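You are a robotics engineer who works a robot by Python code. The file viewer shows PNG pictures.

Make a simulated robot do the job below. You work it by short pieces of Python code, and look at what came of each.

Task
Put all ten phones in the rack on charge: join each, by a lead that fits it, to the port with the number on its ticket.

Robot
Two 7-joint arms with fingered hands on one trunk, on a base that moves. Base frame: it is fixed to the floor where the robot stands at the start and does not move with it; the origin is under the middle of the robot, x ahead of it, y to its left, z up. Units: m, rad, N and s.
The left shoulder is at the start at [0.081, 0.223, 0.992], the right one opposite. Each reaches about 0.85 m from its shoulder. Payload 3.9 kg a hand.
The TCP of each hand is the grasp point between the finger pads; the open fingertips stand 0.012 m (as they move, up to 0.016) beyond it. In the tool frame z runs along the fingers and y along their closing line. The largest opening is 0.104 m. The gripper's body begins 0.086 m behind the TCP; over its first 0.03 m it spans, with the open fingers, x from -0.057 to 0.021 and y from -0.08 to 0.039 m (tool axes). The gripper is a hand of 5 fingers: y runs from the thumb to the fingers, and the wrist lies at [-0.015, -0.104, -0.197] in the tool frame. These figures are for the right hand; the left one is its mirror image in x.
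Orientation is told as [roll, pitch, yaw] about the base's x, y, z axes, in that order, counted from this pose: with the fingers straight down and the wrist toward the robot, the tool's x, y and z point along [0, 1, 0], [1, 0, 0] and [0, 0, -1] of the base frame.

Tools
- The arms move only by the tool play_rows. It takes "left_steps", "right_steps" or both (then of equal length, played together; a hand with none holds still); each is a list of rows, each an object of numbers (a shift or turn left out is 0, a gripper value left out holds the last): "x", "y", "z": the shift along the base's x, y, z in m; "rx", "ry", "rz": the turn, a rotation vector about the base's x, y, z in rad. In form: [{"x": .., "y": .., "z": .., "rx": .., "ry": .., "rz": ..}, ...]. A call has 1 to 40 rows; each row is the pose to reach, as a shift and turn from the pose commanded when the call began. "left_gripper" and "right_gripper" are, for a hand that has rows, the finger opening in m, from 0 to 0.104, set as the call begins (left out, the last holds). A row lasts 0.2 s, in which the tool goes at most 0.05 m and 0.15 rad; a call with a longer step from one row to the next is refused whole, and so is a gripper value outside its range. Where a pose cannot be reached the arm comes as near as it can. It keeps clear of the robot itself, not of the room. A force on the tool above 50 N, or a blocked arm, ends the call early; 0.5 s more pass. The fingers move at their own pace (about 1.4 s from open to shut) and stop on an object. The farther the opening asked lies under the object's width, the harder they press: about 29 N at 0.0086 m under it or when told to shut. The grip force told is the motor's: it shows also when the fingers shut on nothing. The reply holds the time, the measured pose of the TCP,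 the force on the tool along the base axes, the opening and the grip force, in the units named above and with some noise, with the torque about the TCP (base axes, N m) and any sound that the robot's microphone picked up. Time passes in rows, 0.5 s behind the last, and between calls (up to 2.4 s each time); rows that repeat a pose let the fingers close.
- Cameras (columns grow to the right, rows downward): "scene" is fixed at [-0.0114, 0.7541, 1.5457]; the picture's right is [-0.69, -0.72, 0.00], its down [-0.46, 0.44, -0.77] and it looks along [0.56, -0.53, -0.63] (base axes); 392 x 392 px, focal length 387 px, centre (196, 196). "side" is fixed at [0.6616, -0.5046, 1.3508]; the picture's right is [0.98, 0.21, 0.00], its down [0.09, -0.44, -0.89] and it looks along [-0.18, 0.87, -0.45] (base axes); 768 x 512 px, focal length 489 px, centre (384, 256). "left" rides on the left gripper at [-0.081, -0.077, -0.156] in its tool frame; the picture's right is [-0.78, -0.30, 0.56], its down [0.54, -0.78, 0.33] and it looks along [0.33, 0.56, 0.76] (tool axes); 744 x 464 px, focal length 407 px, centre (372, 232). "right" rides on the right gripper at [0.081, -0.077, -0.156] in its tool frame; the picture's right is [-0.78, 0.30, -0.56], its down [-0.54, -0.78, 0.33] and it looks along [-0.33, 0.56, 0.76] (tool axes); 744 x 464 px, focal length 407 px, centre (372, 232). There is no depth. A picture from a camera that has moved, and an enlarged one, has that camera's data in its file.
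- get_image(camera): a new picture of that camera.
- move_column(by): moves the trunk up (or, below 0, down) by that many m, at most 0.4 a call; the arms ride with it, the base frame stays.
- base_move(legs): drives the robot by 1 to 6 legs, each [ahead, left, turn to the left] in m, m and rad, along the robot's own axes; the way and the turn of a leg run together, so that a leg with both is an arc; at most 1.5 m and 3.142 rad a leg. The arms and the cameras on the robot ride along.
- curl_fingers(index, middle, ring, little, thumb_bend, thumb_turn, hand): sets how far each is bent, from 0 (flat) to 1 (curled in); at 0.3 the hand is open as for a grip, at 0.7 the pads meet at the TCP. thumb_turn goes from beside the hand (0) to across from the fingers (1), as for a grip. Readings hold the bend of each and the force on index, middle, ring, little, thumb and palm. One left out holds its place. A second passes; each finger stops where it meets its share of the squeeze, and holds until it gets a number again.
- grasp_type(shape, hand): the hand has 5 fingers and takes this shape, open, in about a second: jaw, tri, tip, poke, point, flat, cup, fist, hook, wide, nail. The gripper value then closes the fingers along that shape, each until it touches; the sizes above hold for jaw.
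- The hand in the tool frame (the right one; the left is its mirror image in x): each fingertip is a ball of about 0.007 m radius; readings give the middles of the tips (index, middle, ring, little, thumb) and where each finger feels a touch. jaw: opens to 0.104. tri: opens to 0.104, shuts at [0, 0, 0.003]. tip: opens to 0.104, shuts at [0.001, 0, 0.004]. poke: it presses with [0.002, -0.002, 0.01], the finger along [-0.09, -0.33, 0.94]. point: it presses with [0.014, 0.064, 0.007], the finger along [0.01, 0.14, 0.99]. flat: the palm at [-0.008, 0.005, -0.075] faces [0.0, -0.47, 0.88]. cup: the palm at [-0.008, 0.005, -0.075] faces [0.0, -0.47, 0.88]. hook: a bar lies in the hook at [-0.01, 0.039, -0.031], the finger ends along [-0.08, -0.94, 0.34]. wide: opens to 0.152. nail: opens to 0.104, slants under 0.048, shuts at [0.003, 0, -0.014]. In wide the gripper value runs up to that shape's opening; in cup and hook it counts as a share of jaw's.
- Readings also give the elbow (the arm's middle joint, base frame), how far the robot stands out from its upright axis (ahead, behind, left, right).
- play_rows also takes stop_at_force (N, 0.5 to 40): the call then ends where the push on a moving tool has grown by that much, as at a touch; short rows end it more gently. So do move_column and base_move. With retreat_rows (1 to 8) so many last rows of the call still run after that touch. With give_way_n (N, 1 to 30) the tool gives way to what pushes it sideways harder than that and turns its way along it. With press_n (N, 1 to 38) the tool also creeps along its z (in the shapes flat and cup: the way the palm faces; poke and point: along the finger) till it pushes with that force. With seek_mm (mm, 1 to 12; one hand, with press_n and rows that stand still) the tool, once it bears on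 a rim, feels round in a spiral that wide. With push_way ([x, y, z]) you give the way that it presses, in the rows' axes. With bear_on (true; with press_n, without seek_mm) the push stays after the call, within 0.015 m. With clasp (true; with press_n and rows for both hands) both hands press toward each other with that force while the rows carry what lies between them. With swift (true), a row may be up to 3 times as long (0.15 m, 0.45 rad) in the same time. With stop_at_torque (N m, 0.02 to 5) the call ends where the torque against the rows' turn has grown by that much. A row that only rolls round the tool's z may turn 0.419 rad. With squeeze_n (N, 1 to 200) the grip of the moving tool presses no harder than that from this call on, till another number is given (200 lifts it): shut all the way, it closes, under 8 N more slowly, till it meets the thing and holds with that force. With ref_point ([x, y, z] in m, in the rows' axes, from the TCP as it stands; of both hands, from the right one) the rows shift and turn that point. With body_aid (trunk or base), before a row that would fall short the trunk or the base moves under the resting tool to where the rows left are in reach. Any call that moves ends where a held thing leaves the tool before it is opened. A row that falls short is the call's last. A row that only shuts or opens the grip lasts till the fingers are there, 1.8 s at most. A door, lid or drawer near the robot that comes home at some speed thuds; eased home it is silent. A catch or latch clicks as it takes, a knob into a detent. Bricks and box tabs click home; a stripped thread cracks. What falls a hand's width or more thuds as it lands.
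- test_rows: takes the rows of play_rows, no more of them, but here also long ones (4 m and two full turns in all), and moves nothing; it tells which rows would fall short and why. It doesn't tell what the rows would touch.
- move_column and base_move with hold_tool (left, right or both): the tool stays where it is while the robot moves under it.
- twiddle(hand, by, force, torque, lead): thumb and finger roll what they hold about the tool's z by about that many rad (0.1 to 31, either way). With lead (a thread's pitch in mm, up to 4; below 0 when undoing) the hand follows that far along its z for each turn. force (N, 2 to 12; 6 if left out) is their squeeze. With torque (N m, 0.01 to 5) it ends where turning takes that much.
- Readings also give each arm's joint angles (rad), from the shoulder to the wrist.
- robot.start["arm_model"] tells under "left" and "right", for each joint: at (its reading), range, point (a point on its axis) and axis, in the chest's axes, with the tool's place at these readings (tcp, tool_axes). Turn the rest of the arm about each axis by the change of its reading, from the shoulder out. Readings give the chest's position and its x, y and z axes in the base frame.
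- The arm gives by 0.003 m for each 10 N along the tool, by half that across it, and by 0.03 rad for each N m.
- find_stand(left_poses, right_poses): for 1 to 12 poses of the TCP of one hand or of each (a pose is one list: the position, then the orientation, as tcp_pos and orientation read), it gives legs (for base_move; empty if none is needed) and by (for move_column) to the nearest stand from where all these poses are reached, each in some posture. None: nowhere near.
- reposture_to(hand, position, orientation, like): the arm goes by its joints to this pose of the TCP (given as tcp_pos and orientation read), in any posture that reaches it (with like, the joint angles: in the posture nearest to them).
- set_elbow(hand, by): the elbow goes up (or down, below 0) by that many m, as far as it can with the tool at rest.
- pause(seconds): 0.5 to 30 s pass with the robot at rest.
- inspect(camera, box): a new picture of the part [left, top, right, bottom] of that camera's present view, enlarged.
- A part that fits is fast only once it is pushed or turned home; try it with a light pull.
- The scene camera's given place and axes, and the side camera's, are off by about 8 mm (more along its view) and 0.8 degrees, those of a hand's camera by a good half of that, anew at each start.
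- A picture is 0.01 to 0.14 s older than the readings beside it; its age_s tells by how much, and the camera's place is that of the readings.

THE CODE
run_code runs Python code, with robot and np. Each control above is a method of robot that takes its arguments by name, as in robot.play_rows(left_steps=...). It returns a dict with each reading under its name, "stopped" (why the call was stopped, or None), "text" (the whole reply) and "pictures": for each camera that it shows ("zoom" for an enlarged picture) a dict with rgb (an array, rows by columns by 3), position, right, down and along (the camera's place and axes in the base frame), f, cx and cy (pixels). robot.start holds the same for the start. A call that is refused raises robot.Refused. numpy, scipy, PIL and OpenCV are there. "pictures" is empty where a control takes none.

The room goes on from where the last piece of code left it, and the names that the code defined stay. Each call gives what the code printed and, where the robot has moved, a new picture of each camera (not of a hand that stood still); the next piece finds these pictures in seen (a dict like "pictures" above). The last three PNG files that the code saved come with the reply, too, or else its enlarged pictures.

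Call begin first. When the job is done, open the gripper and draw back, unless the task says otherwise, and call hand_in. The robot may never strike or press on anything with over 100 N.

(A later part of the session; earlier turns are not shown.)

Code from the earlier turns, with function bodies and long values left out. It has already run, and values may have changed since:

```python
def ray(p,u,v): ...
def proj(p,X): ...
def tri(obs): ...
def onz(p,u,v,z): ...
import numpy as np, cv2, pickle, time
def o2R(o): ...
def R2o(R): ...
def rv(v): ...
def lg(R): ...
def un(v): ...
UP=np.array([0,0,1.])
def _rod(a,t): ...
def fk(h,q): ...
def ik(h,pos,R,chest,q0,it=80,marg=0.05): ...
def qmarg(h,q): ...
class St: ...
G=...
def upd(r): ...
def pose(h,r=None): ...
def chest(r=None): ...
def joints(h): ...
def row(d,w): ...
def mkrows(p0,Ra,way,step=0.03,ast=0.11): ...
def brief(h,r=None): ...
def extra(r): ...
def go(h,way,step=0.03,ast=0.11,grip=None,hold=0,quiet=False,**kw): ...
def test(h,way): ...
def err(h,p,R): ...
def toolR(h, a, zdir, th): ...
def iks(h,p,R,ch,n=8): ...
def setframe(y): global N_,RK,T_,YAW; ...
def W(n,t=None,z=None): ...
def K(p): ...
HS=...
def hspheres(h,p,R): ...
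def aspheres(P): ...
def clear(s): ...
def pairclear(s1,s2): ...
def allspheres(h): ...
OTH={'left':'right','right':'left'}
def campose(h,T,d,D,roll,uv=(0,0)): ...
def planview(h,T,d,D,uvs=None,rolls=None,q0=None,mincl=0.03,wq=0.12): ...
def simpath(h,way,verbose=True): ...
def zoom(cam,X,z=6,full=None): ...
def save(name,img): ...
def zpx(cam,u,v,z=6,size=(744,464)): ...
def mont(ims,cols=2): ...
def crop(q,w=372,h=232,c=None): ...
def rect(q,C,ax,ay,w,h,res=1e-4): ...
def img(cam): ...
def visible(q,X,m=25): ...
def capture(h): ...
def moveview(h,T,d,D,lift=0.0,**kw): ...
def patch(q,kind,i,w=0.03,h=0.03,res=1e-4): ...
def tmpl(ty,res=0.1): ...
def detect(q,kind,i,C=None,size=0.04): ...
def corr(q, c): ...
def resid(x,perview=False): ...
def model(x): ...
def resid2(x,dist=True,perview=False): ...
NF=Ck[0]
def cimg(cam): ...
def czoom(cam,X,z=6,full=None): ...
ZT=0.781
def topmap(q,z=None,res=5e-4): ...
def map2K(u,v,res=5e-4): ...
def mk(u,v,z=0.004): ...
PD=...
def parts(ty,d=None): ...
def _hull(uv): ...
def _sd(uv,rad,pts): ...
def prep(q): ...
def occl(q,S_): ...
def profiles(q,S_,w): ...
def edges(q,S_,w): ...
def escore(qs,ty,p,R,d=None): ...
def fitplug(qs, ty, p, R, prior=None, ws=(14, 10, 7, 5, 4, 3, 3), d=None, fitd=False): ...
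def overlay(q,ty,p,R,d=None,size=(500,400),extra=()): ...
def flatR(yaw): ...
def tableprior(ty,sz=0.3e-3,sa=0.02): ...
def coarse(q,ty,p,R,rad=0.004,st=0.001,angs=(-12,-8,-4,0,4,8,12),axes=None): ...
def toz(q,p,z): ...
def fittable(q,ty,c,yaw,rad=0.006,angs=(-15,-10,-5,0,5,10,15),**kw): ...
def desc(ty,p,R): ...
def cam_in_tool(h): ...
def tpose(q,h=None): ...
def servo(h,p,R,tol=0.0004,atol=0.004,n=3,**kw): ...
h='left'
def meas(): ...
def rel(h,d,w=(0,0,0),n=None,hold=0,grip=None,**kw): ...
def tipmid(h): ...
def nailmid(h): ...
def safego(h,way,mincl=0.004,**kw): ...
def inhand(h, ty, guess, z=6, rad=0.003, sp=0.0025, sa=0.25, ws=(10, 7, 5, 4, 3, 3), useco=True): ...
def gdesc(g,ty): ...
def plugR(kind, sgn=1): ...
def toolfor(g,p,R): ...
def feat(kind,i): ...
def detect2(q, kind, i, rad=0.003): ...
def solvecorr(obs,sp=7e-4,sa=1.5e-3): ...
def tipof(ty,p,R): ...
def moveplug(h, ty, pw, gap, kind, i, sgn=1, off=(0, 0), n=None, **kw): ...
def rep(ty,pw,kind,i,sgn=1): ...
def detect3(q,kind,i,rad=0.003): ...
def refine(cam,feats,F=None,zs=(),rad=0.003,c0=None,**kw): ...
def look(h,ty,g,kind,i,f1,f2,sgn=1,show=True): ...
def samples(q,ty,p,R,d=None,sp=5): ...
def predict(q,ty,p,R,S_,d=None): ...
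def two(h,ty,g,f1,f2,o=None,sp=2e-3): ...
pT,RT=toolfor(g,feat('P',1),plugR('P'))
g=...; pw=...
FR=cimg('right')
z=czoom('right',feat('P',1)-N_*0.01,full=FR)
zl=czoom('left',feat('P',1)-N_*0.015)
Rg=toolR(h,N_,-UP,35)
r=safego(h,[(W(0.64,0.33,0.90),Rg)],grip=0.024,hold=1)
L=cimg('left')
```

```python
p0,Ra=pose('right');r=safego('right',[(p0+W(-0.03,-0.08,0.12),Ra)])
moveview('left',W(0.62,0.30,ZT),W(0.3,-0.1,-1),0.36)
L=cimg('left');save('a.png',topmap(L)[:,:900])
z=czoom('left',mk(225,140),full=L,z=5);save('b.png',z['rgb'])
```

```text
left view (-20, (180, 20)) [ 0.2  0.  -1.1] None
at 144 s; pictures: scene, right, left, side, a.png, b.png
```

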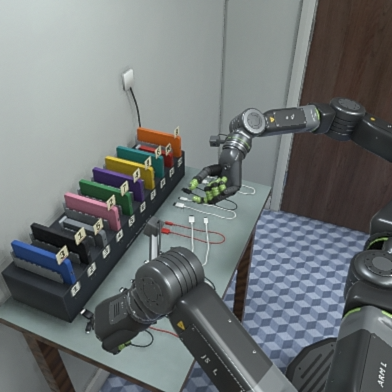

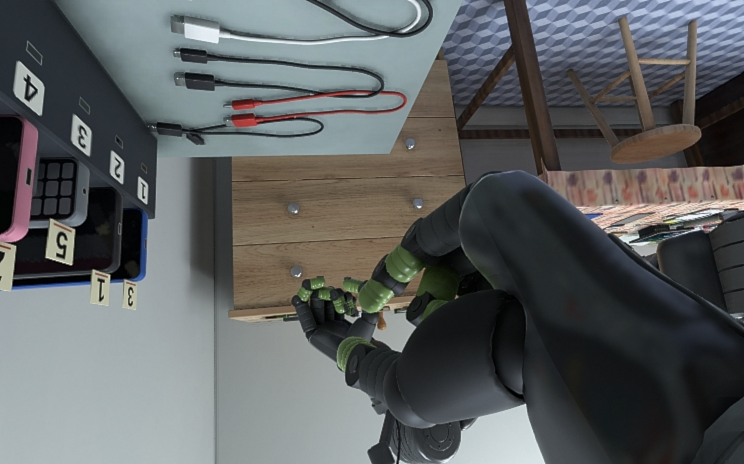

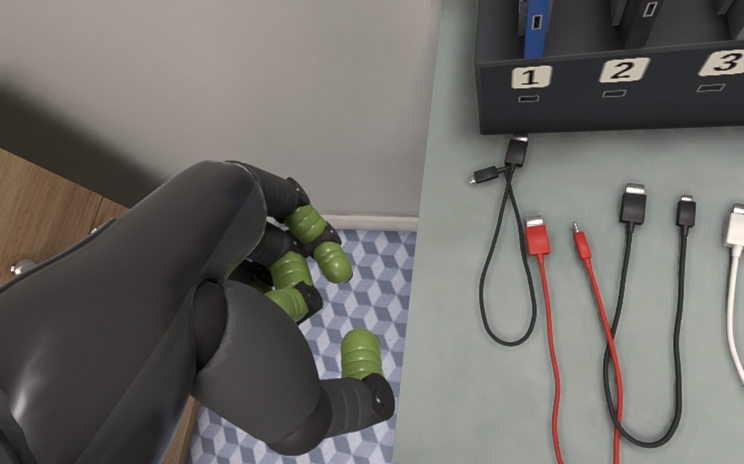

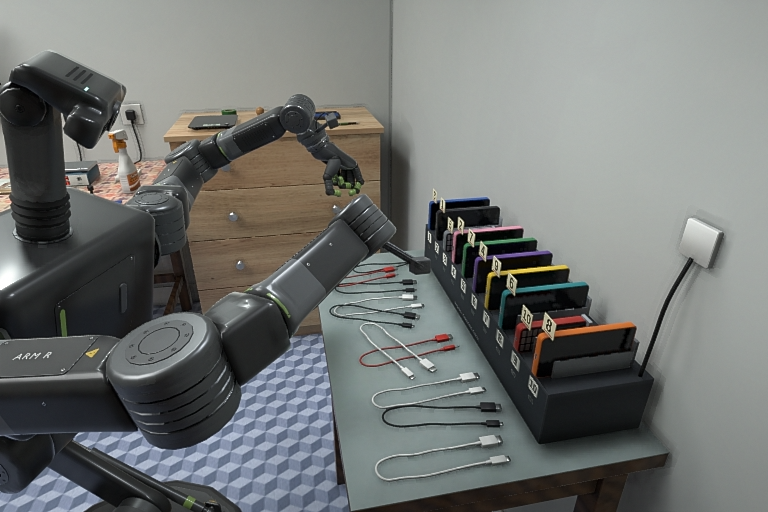

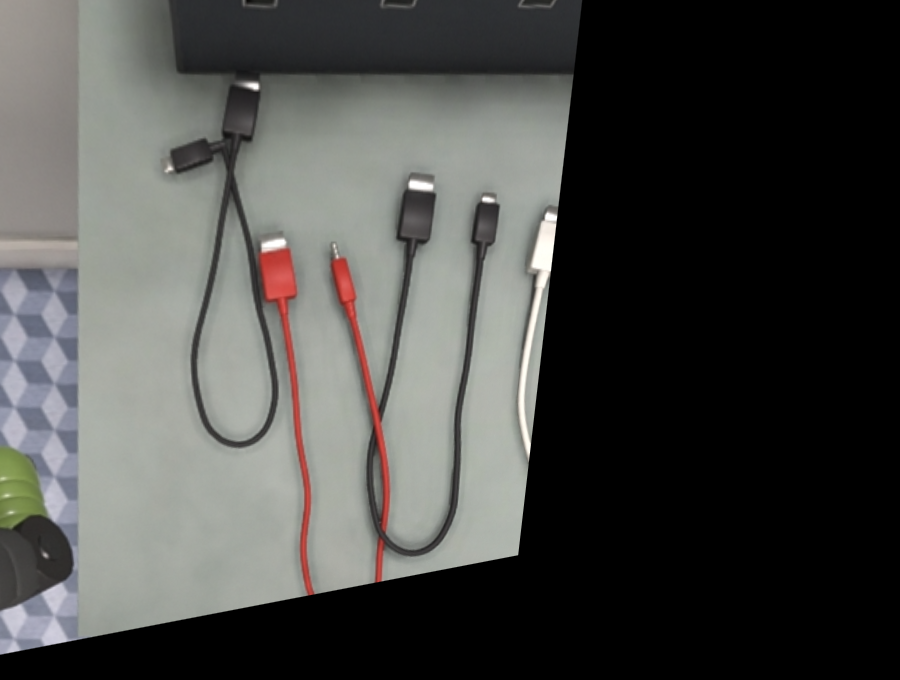

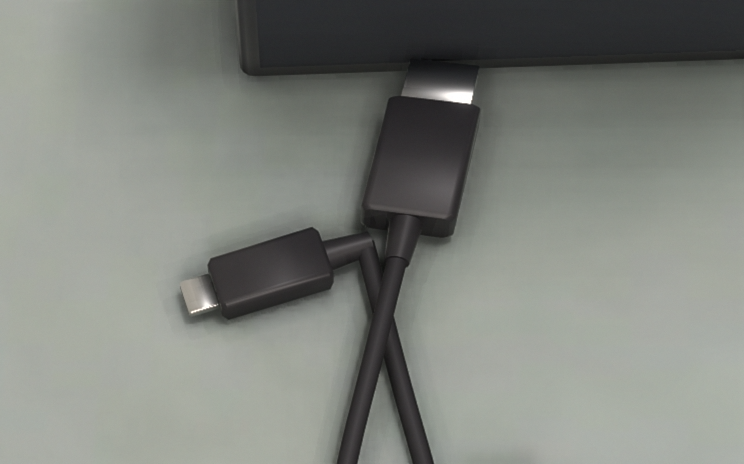

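```python
lib5=r'''
HSN=HS.copy();HSN[0]=[0.003,0.017,-0.014,.0075];HSN[1]=[0.003,-0.017,-0.015,.008];HSN[5]=[0.005,0.036,-0.017,.008];HSN[6]=[0.003,-0.040,-0.021,.009]
HSN[2]=[-0.011,0.02,-0.032,.008];HSN[3]=[-0.028,0.02,-0.039,.008];HSN[4]=[-0.044,0.02,-0.046,.008]
HSN=np.vstack([HSN,[0.007,0.05,-0.04,.009],[0.008,0.035,-0.08,.012]]);HSN[7]=[-0.02,0.005,-0.085,.034];HSN[8]=[-0.018,-0.04,-0.12,.038];HSN[9]=[0.003,-0.04,-0.075,.02]
def hspheres(h,p,R):
    s=HSN.copy()
    if h=='left':s[:,0]*=-1
    return np.c_[s[:,:3]@R.T+p,s[:,3]]
def ctr(ty,p,R):return p-R[:,0]*PD[ty][0]*5e-4
def yawof(R):a=K(R[:,0]);return np.degrees(np.arctan2(a[1],a[0]))
def graspof(h,ty,p,R,th,back,lat=0.0,roll=3):
    a=un(R[:,0]*[1,1,0]);Rg=toolR(h,a,-UP,th);s=np.sign(np.cross(a,Rg[:,1])@UP);Rg=rv(a*s*np.radians(roll))@Rg
    cg=p-a*back;cg[2]=ZT+0.0098
    return cg-Rg@(nailmid(h)+[0,-0.0008-lat,0]),Rg
def refit(h,ty,p,R,z=5,rad=0.004,q=None,angs=(-8,-4,0,4,8)):
    q=q or cimg(h);zq=czoom(h,ctr(ty,p,R),z=z,full=q);p2,R2,inf=fittable(zq,ty,ctr(ty,p,R),yawof(R),rad=rad,angs=angs);return p2,R2,inf,zq,q
def lower(h,ty,p,R,th,back,lat=0.0,roll=3,op=0.009,press=4,via=()):
    pg,Rg=graspof(h,ty,p,R,th,back,lat,roll);c=clear(hspheres(h,pg,Rg));print('clear',np.round(c*1000).astype(int).tolist())
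    r=safego(h,list(via)+[(pg+UP*0.03-R[:,0]*0.0,Rg)],grip=PD[ty][1]*1e-3+op,hold=1,mincl=0.0)
    if r is None or r['stopped']:return None
    p2,R2,inf,zq,q=refit(h,ty,p,R);print(desc(ty,p2,R2),round(inf['inl'],2),round(float(inf['score']),1))
    if np.linalg.norm(p2-p)<0.005 and inf['score']>6:p,R=p2,R2
    pg,Rg=graspof(h,ty,p,R,th,back,lat,roll);pt,Rt=tpose(q)
    rel(h,pg+UP*0.010-pt,lg(Rg@Rt.T),n=4,hold=1);pt,Rt=tpose(cimg(h))
    rel(h,pg+UP*0.003-pt,n=3,hold=1)
    r=rel(h,[0,0,0],n=1,hold=6,press_n=press,push_way=[0,0,-1]);q=cimg(h);pt,Rt=tpose(q)
    print('off(n,t,z)',np.round(K(pt-pg)*1000,1),'F',r.get(h+'_mean force'),r[h+'_finger forces'],r.get(h+'_touch'))
    G.pick=(ty,p,R,pg,Rg);zq=czoom(h,ctr(ty,p,R),z=4,full=q);G.im=[overlay(zq,ty,p,R,size=(744,464))]
    return p,R
def grab(h,sq=5,press=4,lift=0.024,sq2=None):
    ty,p,R,pg,Rg=G.pick
    r=rel(h,[0,0,0],n=1,hold=8,grip=0.0,squeeze_n=sq,press_n=press,push_way=[0,0,-1])
    print('shut gap',r[h+'_finger_gap'],r[h+'_finger forces'][::4],r[h+'_fingertips'][::4],r.get(h+'_touch'))
    pt,Rt=tpose(cimg(h));g=(Rt.T@(p-pt),Rt.T@R);c=g[0]-g[1][:,0]*0.01;g=(g[0]+[0,tipmid(h)[1]-c[1],0],g[1])
    r=rel(h,UP*lift,n=int(np.ceil(lift/0.008)),hold=1)
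    if sq2 and not r['stopped']:r=rel(h,[0,0,0],n=1,hold=2,squeeze_n=sq2)
    print('lift gap',r[h+'_finger_gap'],r[h+'_finger forces'][::4],r[h+'_fingertips'][::4],r.get(h+'_touch'),r['stopped'])
    if r['stopped'] or r[h+'_finger forces'][0]<0.8:G.im.append(czoom(h,p,z=4));save('a.png',mont(G.im));return None
    g,zq,pw,inf=inhand(h,ty,g);print(gdesc(g,ty),round(inf['inl'],2));G.im.append(overlay(zq,ty,*pw,size=(744,464)));save('a.png',mont(G.im))
    return g
'''
open('lib5.py','w').write(lib5);exec(lib5)
pA,RA,inf=fittable(z,'A',mk(241,115),-9);print(desc('A',pA,RA),inf)
pg,Rg=graspof(h,'A',pA,RA,30,0.013)
o=lower(h,'A',pA,RA,30,0.013,via=[(pg+W(-0.05,0,0.1),Rg)])
save('a.png',mont(G.im))
```

```text
centre [0.7133 0.3245 0.785 ] yaw -9.5 pitch -0.2 roll 0.8 {'d': array([24. , 16. ,  8. ,  9. , 12. ,  4.5,  1.1]), 'n': 82, 'inl': 0.573170731707317, 'score': np.float32(12.575655)}
clear [3, 1, 11, 8, 7, 7, 4, 25, 50, 39, 77, 92, 20, 22, 34]
centre [0.7134 0.3219 0.7849] yaw -10.4 pitch -0.1 roll -0.3 0.75 13.5
off(n,t,z) [ 0.4  0.3 -3.2] F [0.07, -0.31, 2.7] [0.0, 0.0, 0.1, 0.0, 4.7, 0.1] [None, None, None, None, [0.0011, -0.0217, -0.0087]]
at 151 s; pictures: scene, left, side, a.png
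```

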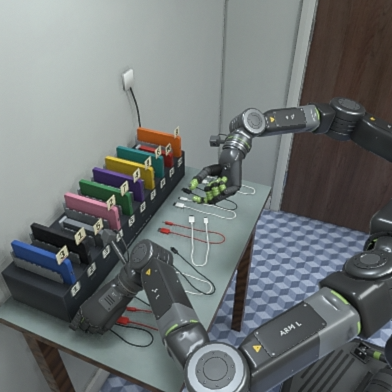

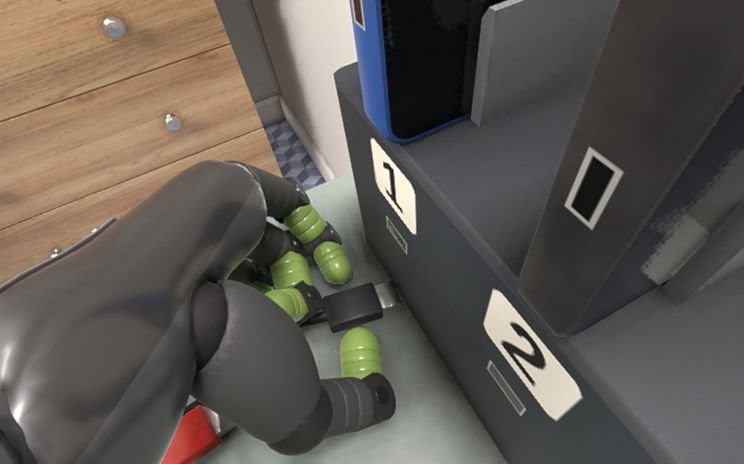

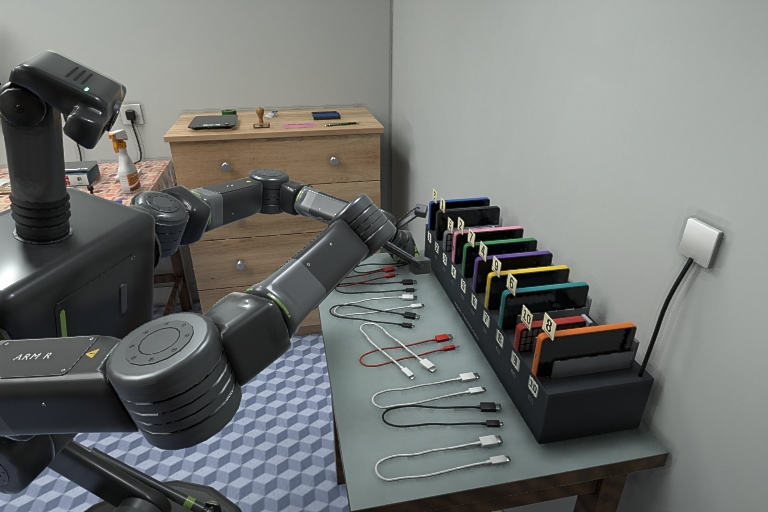

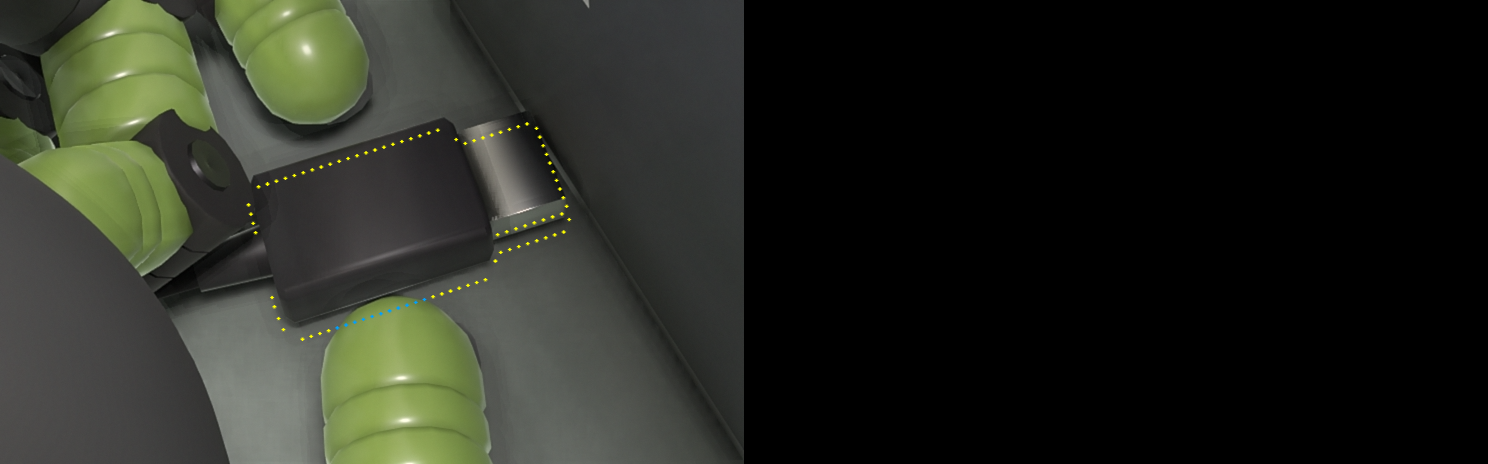

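```python
def grab(h,sq=5,press=4,lift=0.024,sq2=None,back=0.004):
    ty,p,R,pg,Rg=G.pick
    r=rel(h,[0,0,0],n=1,hold=8,grip=0.0,squeeze_n=sq,press_n=press,push_way=[0,0,-1])
    print('shut gap',r[h+'_finger_gap'],r[h+'_finger forces'][::4],r[h+'_fingertips'][::4],r.get(h+'_touch'))
    pt,Rt=tpose(cimg(h));g=(Rt.T@(p-pt),Rt.T@R);c=g[0]-g[1][:,0]*0.01;g=(g[0]+[0,tipmid(h)[1]-c[1],0],g[1])
    r=rel(h,UP*lift-N_*back,n=int(np.ceil(lift/0.008)),hold=1)
    if sq2 and not r['stopped']:r=rel(h,[0,0,0],n=1,hold=2,squeeze_n=sq2)
    print('lift gap',r[h+'_finger_gap'],r[h+'_finger forces'][::4],r[h+'_fingertips'][::4],r.get(h+'_touch'),r['stopped'])
    if r['stopped'] or r[h+'_finger forces'][0]<0.8:G.im.append(czoom(h,p,z=4));save('a.png',mont(G.im));return None
    g,zq,pw,inf=inhand(h,ty,g);print(gdesc(g,ty),round(inf['inl'],2));G.im.append(overlay(zq,ty,*pw,size=(744,464)));save('a.png',mont(G.im))
    return g
g=grab(h,back=0.012,sq2=8)
```

```text
shut gap 0.0106 [7.0, 10.9] [[-0.0029, 0.0123, -0.0122], [-0.0038, -0.0156, -0.0145]] [[-0.0022, 0.0079, -0.0121], None, None, None, [-0.0007, -0.0114, -0.0095]]
lift gap 0.0102 [4.4, 4.3] [[-0.0029, 0.0123, -0.0122], [-0.0023, -0.014, -0.0151]] [[-0.0021, 0.0076, -0.012], None, None, None, [-0.0021, -0.0092, -0.0121]] None
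c(tool) [-1.5 -0.4 -9.9] axis [-0.862 -0.023  0.506] y [-0.005  0.999  0.037] 0.72
at 156 s; pictures: scene, left, side, a.png
```

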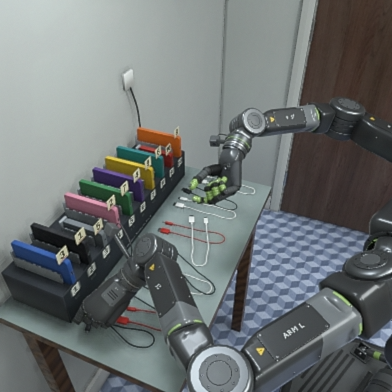

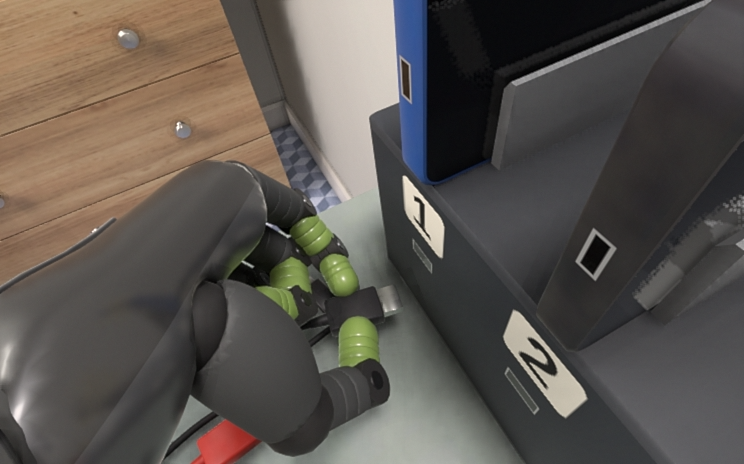

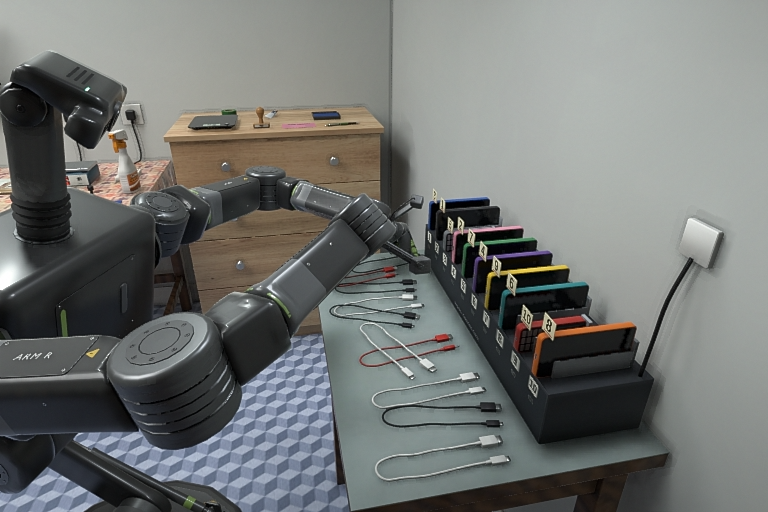

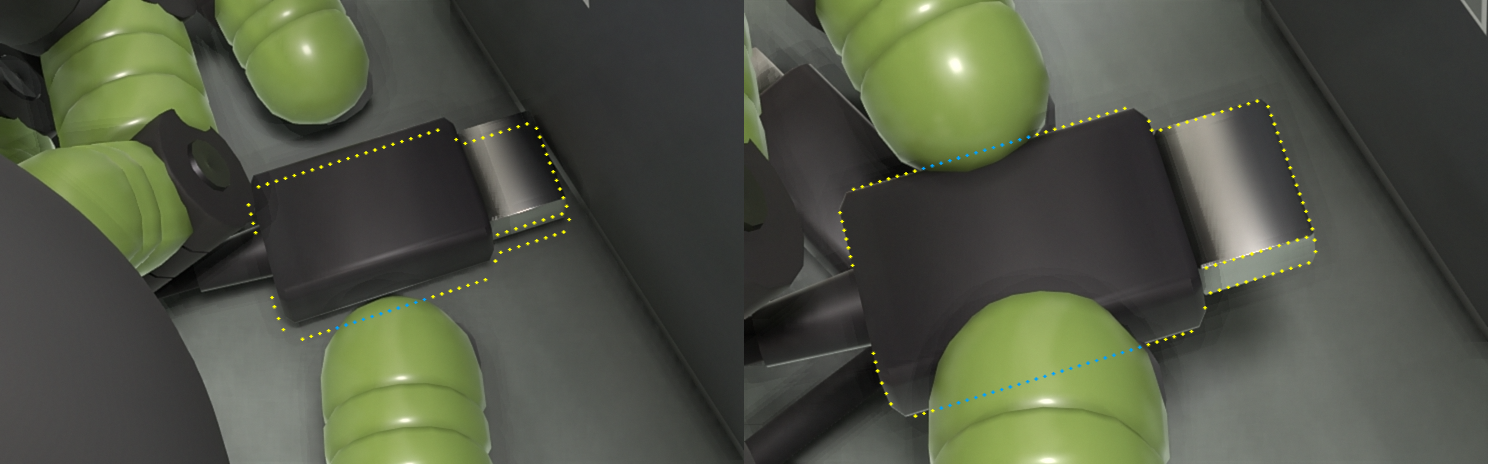

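```python
pT,RT=toolfor(g,feat('P',1)-N_*(0.009+0.02),plugR('P'))
r=safego(h,[(pT,RT)],step=0.01,hold=1,mincl=0.0);print(brief(h))
p0,Ra=pose('right');r=safego('right',[(p0-W(-0.03,-0.08,0.12),Ra)],hold=1)
pw,g=look(h,'A',g,'P',1,[('P',1),('P',2),('S',2)],[('P',1),('P',2),('P',3)],show=False)
moveplug(h,'A',pw,0.012,'P',1)
pw,g=look(h,'A',g,'P',1,[('P',1),('P',2)],[('P',1),('P',2),('P',3)],show=False)
for k in range(3):
    rel(h,N_*0.003,n=3,hold=0)
    pw,g=look(h,'A',g,'P',1,[('P',1),('P',2)],[('P',2),('P',3)]);print(G.r['left_joint angles'],K(pose(h)[0]))
```

```text
left p=[0.5156 0.5639 0.8204] o=[-0.526 -0.032  1.997] F=[0.7, -0.1, 0.2] gap=0.0102 grip=3.4 ff=[4.3, 0.0, 0.1, 0.0, 4.3, 0.1] q=[1.393, 1.3, -1.108, 1.801, 0.651, -1.861, 2.478] stop=None
tip n,t,z [-22.3  -2.5  -2.5]  roll,pitchdown,yaw [0.2 1.5 0.7] c(tool) [ -1.7  -0.7 -10.2] axis [-0.853 -0.009  0.523] y [0.008 1.    0.03 ] 0.77 ([('P1', 41, [-5.4, -0.7]), ('P2', 45, [-4.3, 3.5]), ('S2', 109, [-7.8, -3.5])], np.float64(0.1), [0.7, 0.5, 0.8, 1.7, -0.8, 0.4]) ([('P1', 46, [-4.3, 17.8]), ('P2', 80, [-5.9, 21.9]), ('P3', 97, [-9.2, 28.4])], np.float64(0.1), [0.5, -2.4, 0.6, -0.9, -0.4, 1.2])
tip n,t,z [-12.8   1.1  -0.8]  roll,pitchdown,yaw [ 0.3 -0.5 -0.6] c(tool) [-1.4 -0.3 -9.7] axis [-0.854 -0.016  0.52 ] y [-0.001  1.     0.029] 0.74 ([('P1', 26, [-2.7, -7.5]), ('P2', 42, [-2.1, -4.9])], np.float64(0.0), [0.3, 0.6, 0.7, -0.6, -0.1, -0.5]) ([('P1', 45, [-5.2, 18.1]), ('P2', 72, [-7.1, 22.2]), ('P3', 102, [-10.9, 28.6])], np.float64(0.1), [0.5, -2.4, 0.6, -0.8, -0.4, 1.2])
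tip n,t,z [-8.6  1.5 -0.3]  roll,pitchdown,yaw [ 0.2 -0.6 -0.5] c(tool) [ -1.6  -0.6 -10.1] axis [-0.855 -0.015  0.519] y [0.    1.    0.029] 0.76 ([('P1', 60, [-2.2, -17.7]), ('P2', 27, [-6.2, -29.3])], np.float64(0.0), [0.0, 1.0, -1.3, -0.9, -0.0, -0.1]) ([('P2', 81, [-7.2, 22.6]), ('P3', 107, [-11.1, 29.0])], np.float64(0.1), [0.5, -2.4, 0.7, -0.6, -0.4, 1.3])
[1.391, 1.297, -1.105, 1.768, 0.621, -1.812, 2.464] [0.7106 0.3183 0.8232]
tip n,t,z [-6.5  1.   0.3]  roll,pitchdown,yaw [ 0.2 -0.5 -0.2] c(tool) [ -1.6  -0.7 -10.1] axis [-0.854 -0.009  0.52 ] y [0.007 1.    0.028] 0.7 ([('P1', 56, [-18.3, 2.3]), ('P2', 41, [-22.6, 3.5])], np.float64(0.0), [1.3, -0.2, 0.1, -0.0, 0.6, -0.6]) ([('P2', 88, [-7.1, 22.5]), ('P3', 103, [-10.9, 28.9])], np.float64(0.1), [0.5, -2.3, 0.7, -0.6, -0.5, 1.3])
[1.393, 1.292, -1.103, 1.759, 0.62, -1.81, 2.457] [0.7117 0.3189 0.8228]
tip n,t,z [-2.5  1.5  0.6]  roll,pitchdown,yaw [ 0.1 -0.6 -0.3] c(tool) [ -1.5  -0.6 -10. ] axis [-0.855 -0.011  0.518] y [0.005 1.    0.028] 0.73 ([('P1', 59, [12.3, -5.6]), ('P2', 40, [13.6, -10.8])], np.float64(0.0), [-0.9, 0.3, -0.7, -0.2, -0.6, 0.3]) ([('P2', 47, [-7.1, 22.6]), ('P3', 99, [-10.8, 29.1])], np.float64(0.1), [0.5, -2.4, 0.6, -0.6, -0.4, 1.3])
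[1.396, 1.283, -1.101, 1.742, 0.614, -1.805, 2.447] [0.7157 0.3184 0.8232]
at 162 s; pictures: scene, right, left, side, a.png
```

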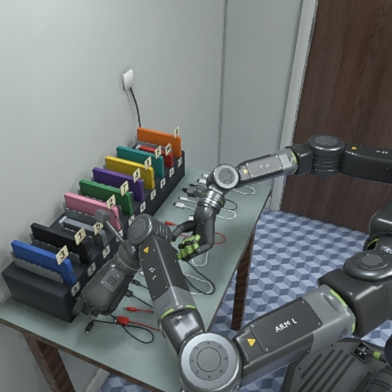

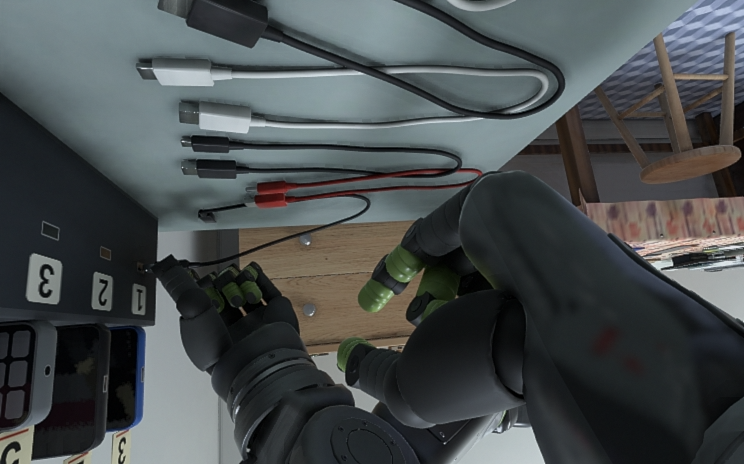

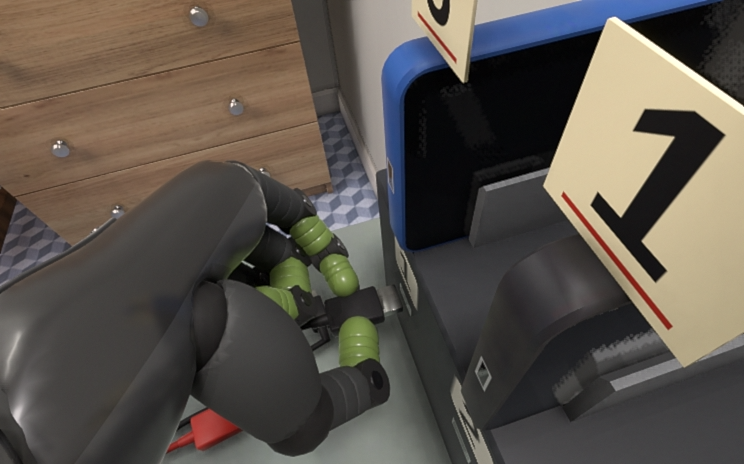

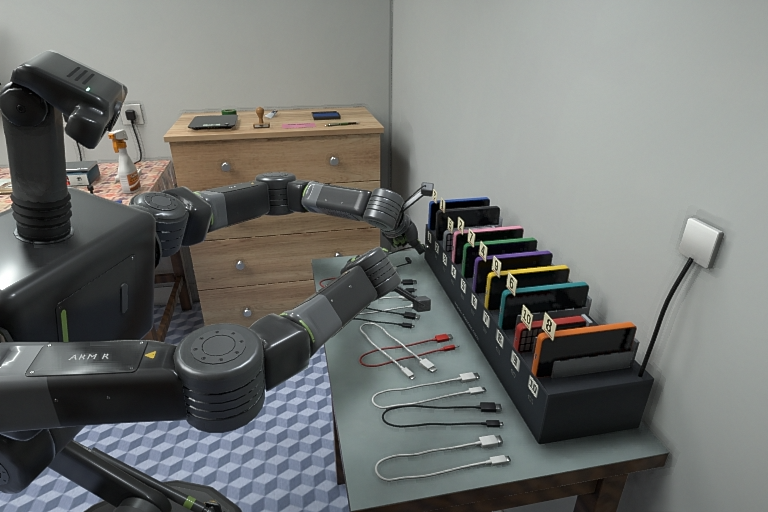

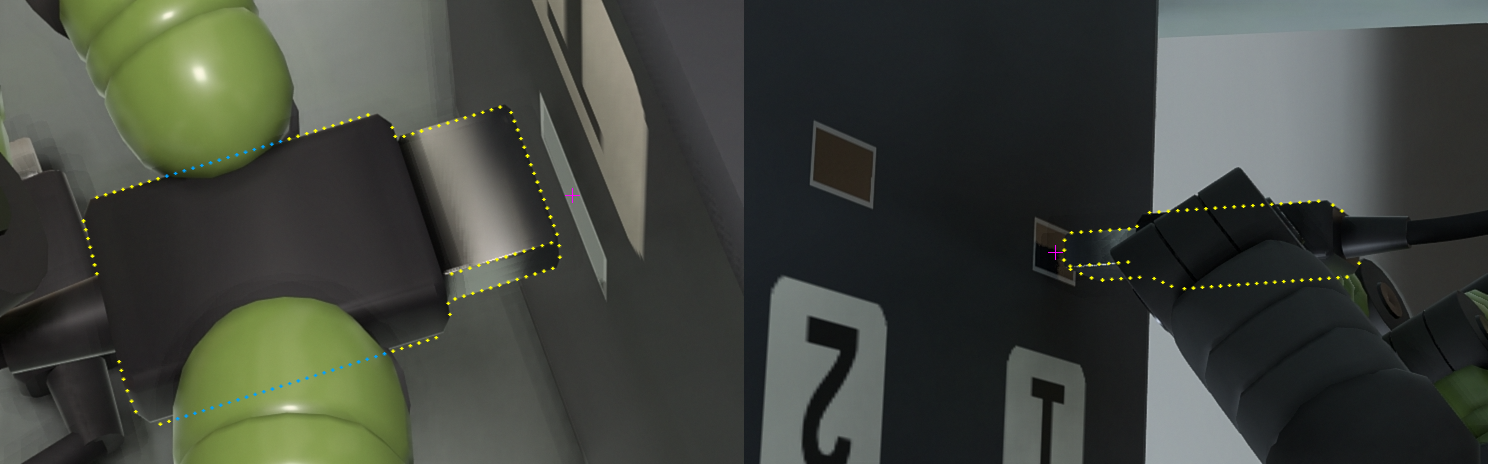

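```python
def fmean(h,n=3):
    r=upd(robot.pause(seconds=0.8));return K(np.array(r.get(h+'_mean force',r[h+'_contact_force'])))
def peck(h,ty,g,kind,i,f1,f2,sgn=1,o=None,tol=0.45,n=8,deep=2.5,stop=2.5):
    for k in range(n):
        F=fmean(h);pw,g,zz,inf=two(h,ty,g,f1,f2,o=o);e=K(tipof(ty,*pw)-feat(kind,i))*1000;w=lg(plugR(kind,sgn)@pw[1].T)
        print(k,rep(ty,pw,kind,i,sgn),'F',np.round(F,1),'ff',G.r[h+'_finger forces'][0],'inl %.2f'%inf[0]['inl'],gdesc(g,ty)[:26])
        G.last=(pw,g,zz,inf)
        if G.r[h+'_finger forces'][0]<0.8:print('lost');break
        if e[0]>1.3 or k==n-1:break
        if inf[0]['inl']<0.45:print('bad fit');break
        lat=max(abs(e[1]),abs(e[2]))
        if F[0]<-0.8 or (e[0]>-0.3 and lat>tol): rel(h,W(-2.2-e[0],-e[1]*0.7,-e[2]*0.7)*1e-3,n=3)
        elif lat<tol and e[0]>-3.2: rel(h,W(deep-e[0],-e[1]*0.5,-e[2]*0.5)*1e-3,n=int((deep-e[0])/0.6)+1,stop_at_force=stop)
        else: rel(h,W(-1.6-e[0] if e[0]>-6 else -3.5-e[0],-e[1],-e[2])*1e-3,n=3)
    save('a.png',mont([overlay(z,ty,*pw,size=(744,464),extra=[feat(kind,i)]) for z in zz]))
    return pw,g,e
pw,g,e=peck(h,'A',g,'P',1,[('P',1),('P',2)],[('P',2),('P',3)])
```

```text
0 tip n,t,z [-2.6  1.5  0.7]  roll,pitchdown,yaw [ 0.1 -0.6 -0.3] F [-0.   0.2 -0.2] ff 4.4 inl 0.73 c(tool) [ -1.6  -0.6 -10. 
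1 tip n,t,z [-2.4  0.5 -0.9]  roll,pitchdown,yaw [ 0.3 -0.6 -0.2] F [-0.  -0.1 -0.2] ff 4.2 inl 0.76 c(tool) [-1.5 -0.6 -9.9] a
2 tip n,t,z [-1.2 -0.7 -0.4]  roll,pitchdown,yaw [ 0.3 -0.5 -0.2] F [ 0.2 -0.  -0.2] ff 4.3 inl 0.73 c(tool) [ -1.6  -0.6 -10. 
3 tip n,t,z [-0.7 -0.5 -0. ]  roll,pitchdown,yaw [ 0.4 -0.5  0.1] F [-0.2 -0.1 -0.1] ff 4.2 inl 0.70 c(tool) [ -1.8  -0.9 -10.6
4 tip n,t,z [-1.3  0.8  0.6]  roll,pitchdown,yaw [-0.  -0.7 -0.4] F [ 0.  -0.1 -0. ] ff 4.3 inl 0.73 c(tool) [-1.5 -0.6 -9.9] a
5 tip n,t,z [-3.1 -0.2 -0.1]  roll,pitchdown,yaw [ 0.3 -0.6 -0.2] F [ 0.1  0.3 -0.3] ff 4.3 inl 0.77 c(tool) [ -1.6  -0.6 -10. 
  ! ["stopped in row 10 (left hand): the force on the tool changed by as much as was asked; the commanded pose now lies on the row's line, as far along as the tool got"]
6 tip n,t,z [ 1.9  0.2 -0.1]  roll,pitchdown,yaw [ 0.   2.5 -0.8] F [-1.7 -0.2  0. ] ff 5.4 inl 0.75 c(tool) [ -2.   -0.4 -10.5
at 175 s; pictures: scene, left, side, a.png
```

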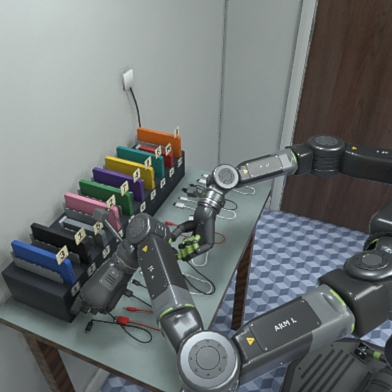

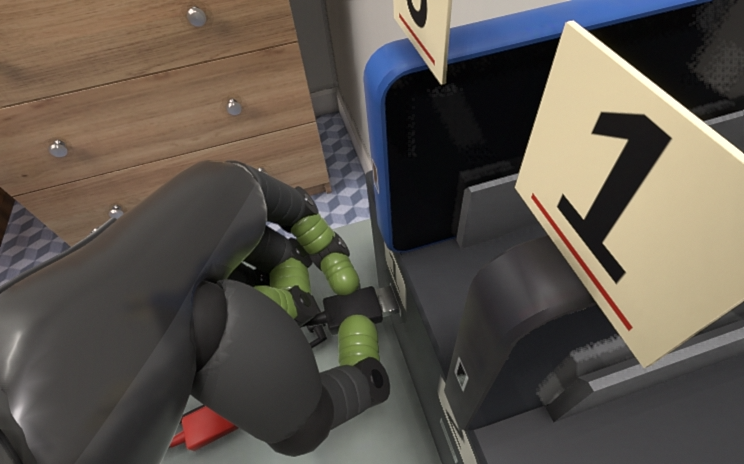

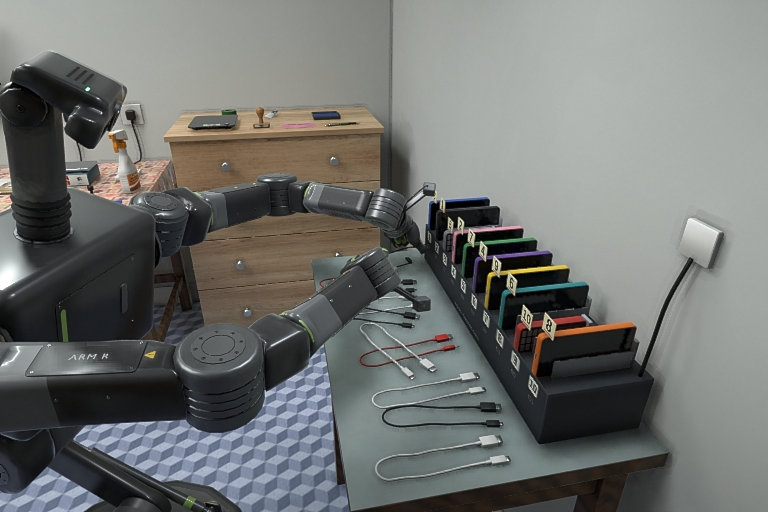

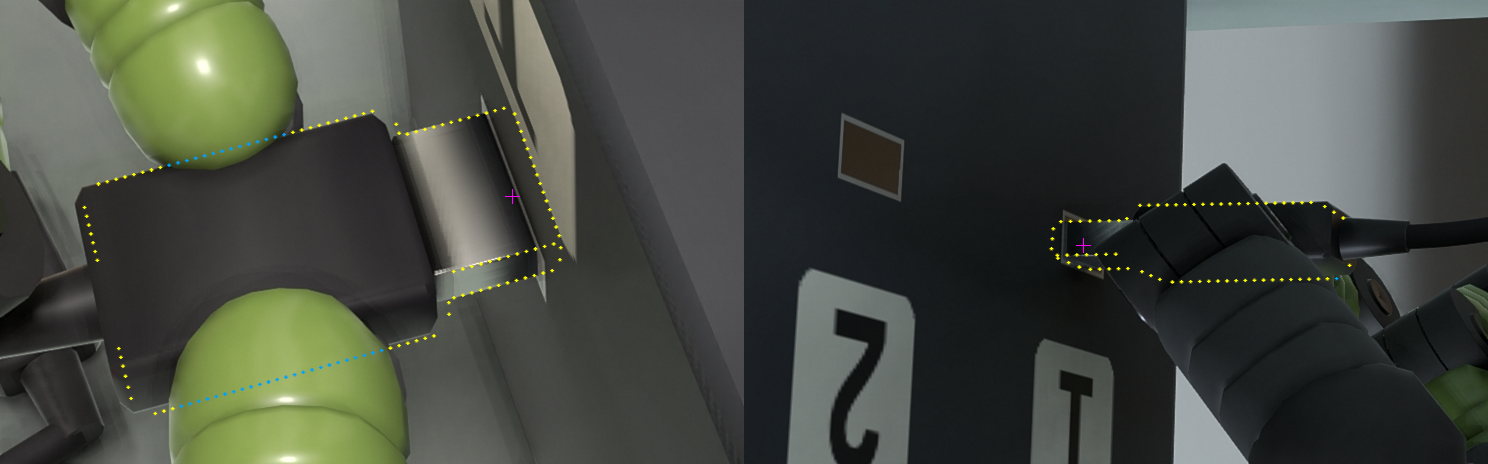

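```python
_samples1=samples
def samples(q,ty,p,R,d=None,sp=5):
    S_=_samples1(q,ty,p,R,d,sp)
    if getattr(G,'clip',None) is not None:
        V=parts(ty,d)[1][0];m=S_[:,0]>=1;s=S_[m];X=(V[s[:,1].astype(int)]*(1-s[:,3:4])+V[s[:,2].astype(int)]*s[:,3:4])@R.T+p
        keep=np.ones(len(S_),bool);keep[m]=X@N_<G.clip-0.0009;S_=S_[keep]
    return S_
def two(h,ty,g,f1,f2,o=None,sp=2e-3):
    o=o or OTH[h];F1=cimg(h);F2=cimg(o);pt,Rt=tpose(F1);p,R=pt+Rt@g[0],Rt@g[1]
    z1=czoom(h,p-R[:,0]*0.004,full=F1);z2=czoom(o,p+R[:,0]*0.004,full=F2)
    c1,i1=refine(h,f1,F1,[z1],rad=0.005);c2,i2=refine(o,f2,F2,[z2],rad=0.007) if f2 else (np.zeros(6),None)
    z1=corr(z1,c1);z2=corr(z2,c2);pt,Rt=tpose(corr(F1,c1));p,R=pt+Rt@g[0],Rt@g[1];res=[]
    pr=lambda a,b:np.r_[(a-p)/sp,lg(b@R.T)/0.1]
    res.append(fitplug([z1,z2],ty,p,R,pr,ws=(10,7,5,4,3,3)))
    s,p1,R1=coarse(z1,ty,p,R,0.003,angs=(-6,-3,0,3,6))[0]
    if np.linalg.norm(p1-p)>0.0004:res.append(fitplug([z1,z2],ty,p1,R1,pr,ws=(10,7,5,4,3,3)))
    p1,R1,inf=max(res,key=lambda r:r[2]['score']);G.tp=(pt,Rt)
    return (p1,R1),(Rt.T@(p1-pt),Rt.T@R1),(z1,z2),(inf,i1,i2)
G.clip=NF
p0=pose(h)[0];r=rel(h,N_*0.011,n=18,stop_at_force=4);print(brief(h),K(pose(h)[0]-p0)*1000,r['left_fingertips'][::4]);print(fmean(h))
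pw,g=look(h,'A',g,'P',1,[('P',2)],[('P',2),('P',3)])
```

```text
! ["stopped in row 10 (left hand): the force on the tool changed by as much as was asked; the commanded pose now lies on the row's line, as far along as the tool got"]
left p=[0.5405 0.576  0.8247] o=[-0.559 -0.03   1.982] F=[-2.7, -1.5, 0.3] gap=0.0098 grip=8.1 ff=[8.7, 0.1, 0.0, 0.1, 8.7, 0.0] q=[1.398, 1.258, -1.094, 1.705, 0.6, -1.801, 2.431] stop=stopped in row 10 (left hand): the force on the tool changed by as much as was asked; the commanded pose now lies on the row's line, as far along as the tool got [ 4.2795 -1.9458  0.6   ] [[-0.0027, 0.0122, -0.0115], [-0.0033, -0.0139, -0.0145]]
[-2.7339 -0.1324  0.84  ]
tip n,t,z [ 3. -0.  1.]  roll,pitchdown,yaw [-0.5  1.1 -3.3] c(tool) [  0.7   0.4 -10.7] axis [-0.838 -0.065  0.542] y [-0.035  0.997  0.067] 0.69 ([('P2', 32, [-17.5, -30.2])], np.float64(0.0), [0.8, 1.2, -0.7, -1.0, 0.6, -0.2]) ([('P2', 47, [-7.5, 22.0]), ('P3', 94, [-11.4, 28.5])], np.float64(0.2), [0.6, -2.4, 0.7, -0.8, -0.5, 1.2])
at 178 s; pictures: scene, left, side, a.png
```

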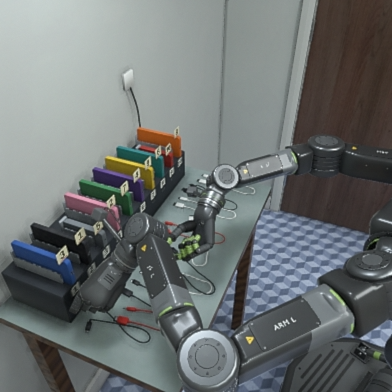

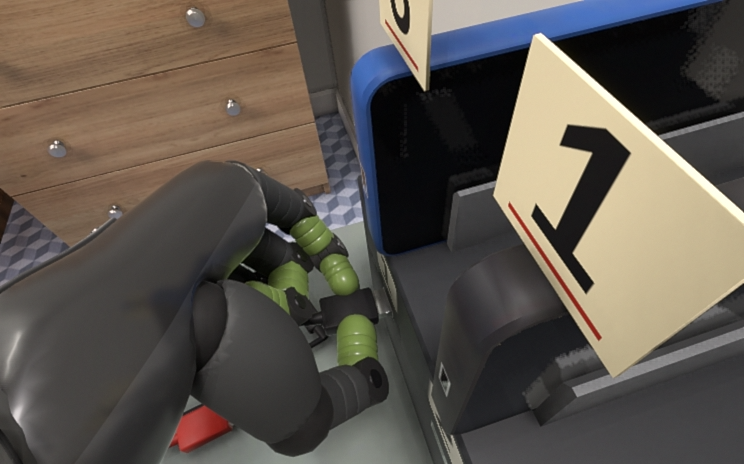

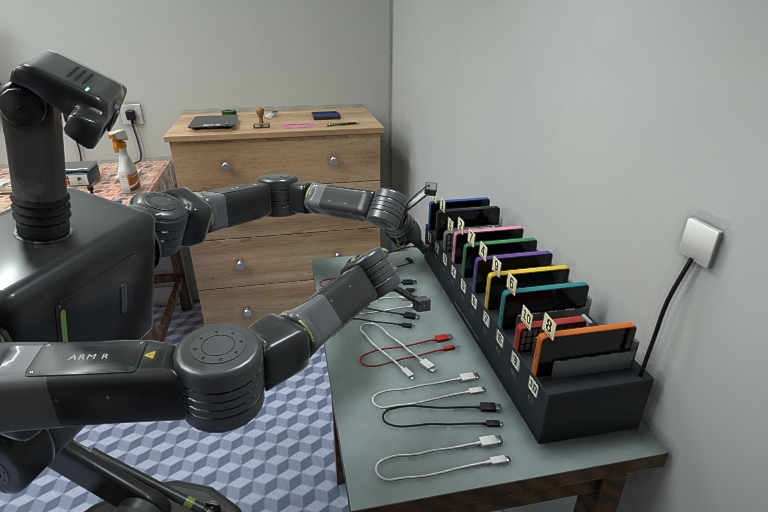

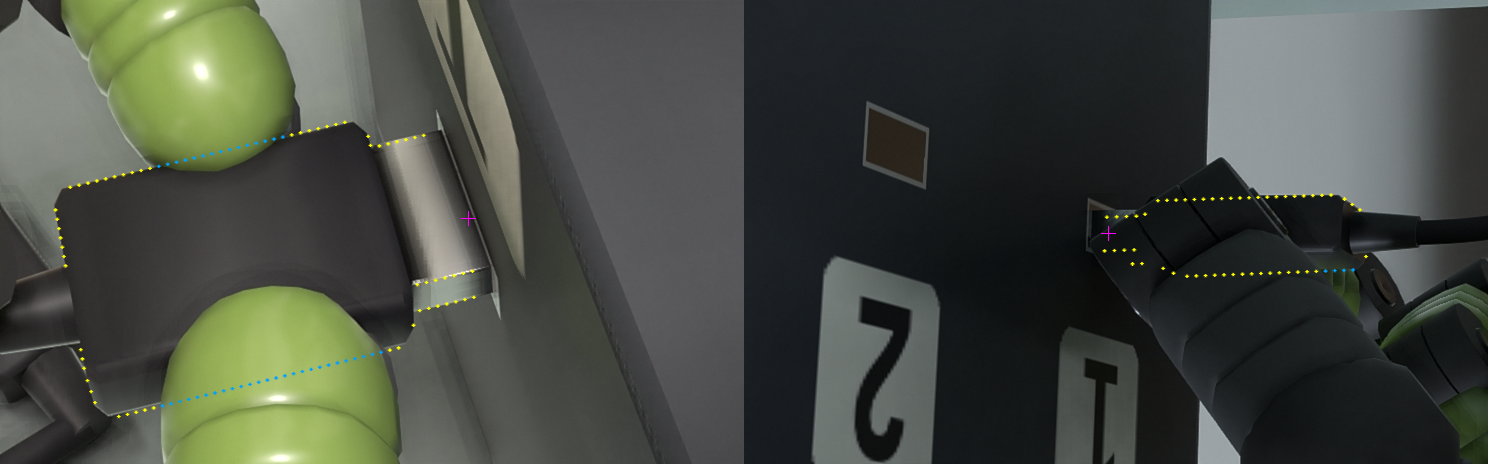

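```python
p0=pose(h)[0];r=rel(h,N_*0.009+T_*0.0005,n=14,stop_at_force=7,squeeze_n=11);print(brief(h),K(pose(h)[0]-p0)*1000,r['left_fingertips'][::4]);print(fmean(h))
pw,g=look(h,'A',g,'P',1,[('P',2)],[('P',2),('P',3)])
```

```text
left p=[0.5458 0.5798 0.8238] o=[-0.556 -0.03   1.982] F=[-5.8, -3.2, 0.4] gap=0.0102 grip=11.0 ff=[10.8, 0.0, 0.1, 0.1, 12.5, 0.0] q=[1.4, 1.243, -1.093, 1.67, 0.593, -1.787, 2.414] stop=None [ 6.461   1.3619 -0.8   ] [[-0.0025, 0.0118, -0.0125], [-0.0033, -0.0139, -0.0145]]
[-7.3156 -0.9951  1.11  ]
tip n,t,z [ 6.6 -0.3  0.1]  roll,pitchdown,yaw [-1.1 -4.  -3.6] c(tool) [  3.9  -0.3 -12.1] axis [-0.884 -0.066  0.463] y [-0.035  0.997  0.075] 0.93 ([('P2', 16, [-24.7, -29.2])], np.float64(0.0), [1.2, 1.2, -0.7, -1.0, 0.8, -0.3]) ([('P2', 56, [-7.5, 22.0]), ('P3', 103, [-11.4, 28.5])], np.float64(0.2), [0.6, -2.4, 0.7, -0.9, -0.5, 1.2])
at 182 s; pictures: scene, left, side, a.png
```

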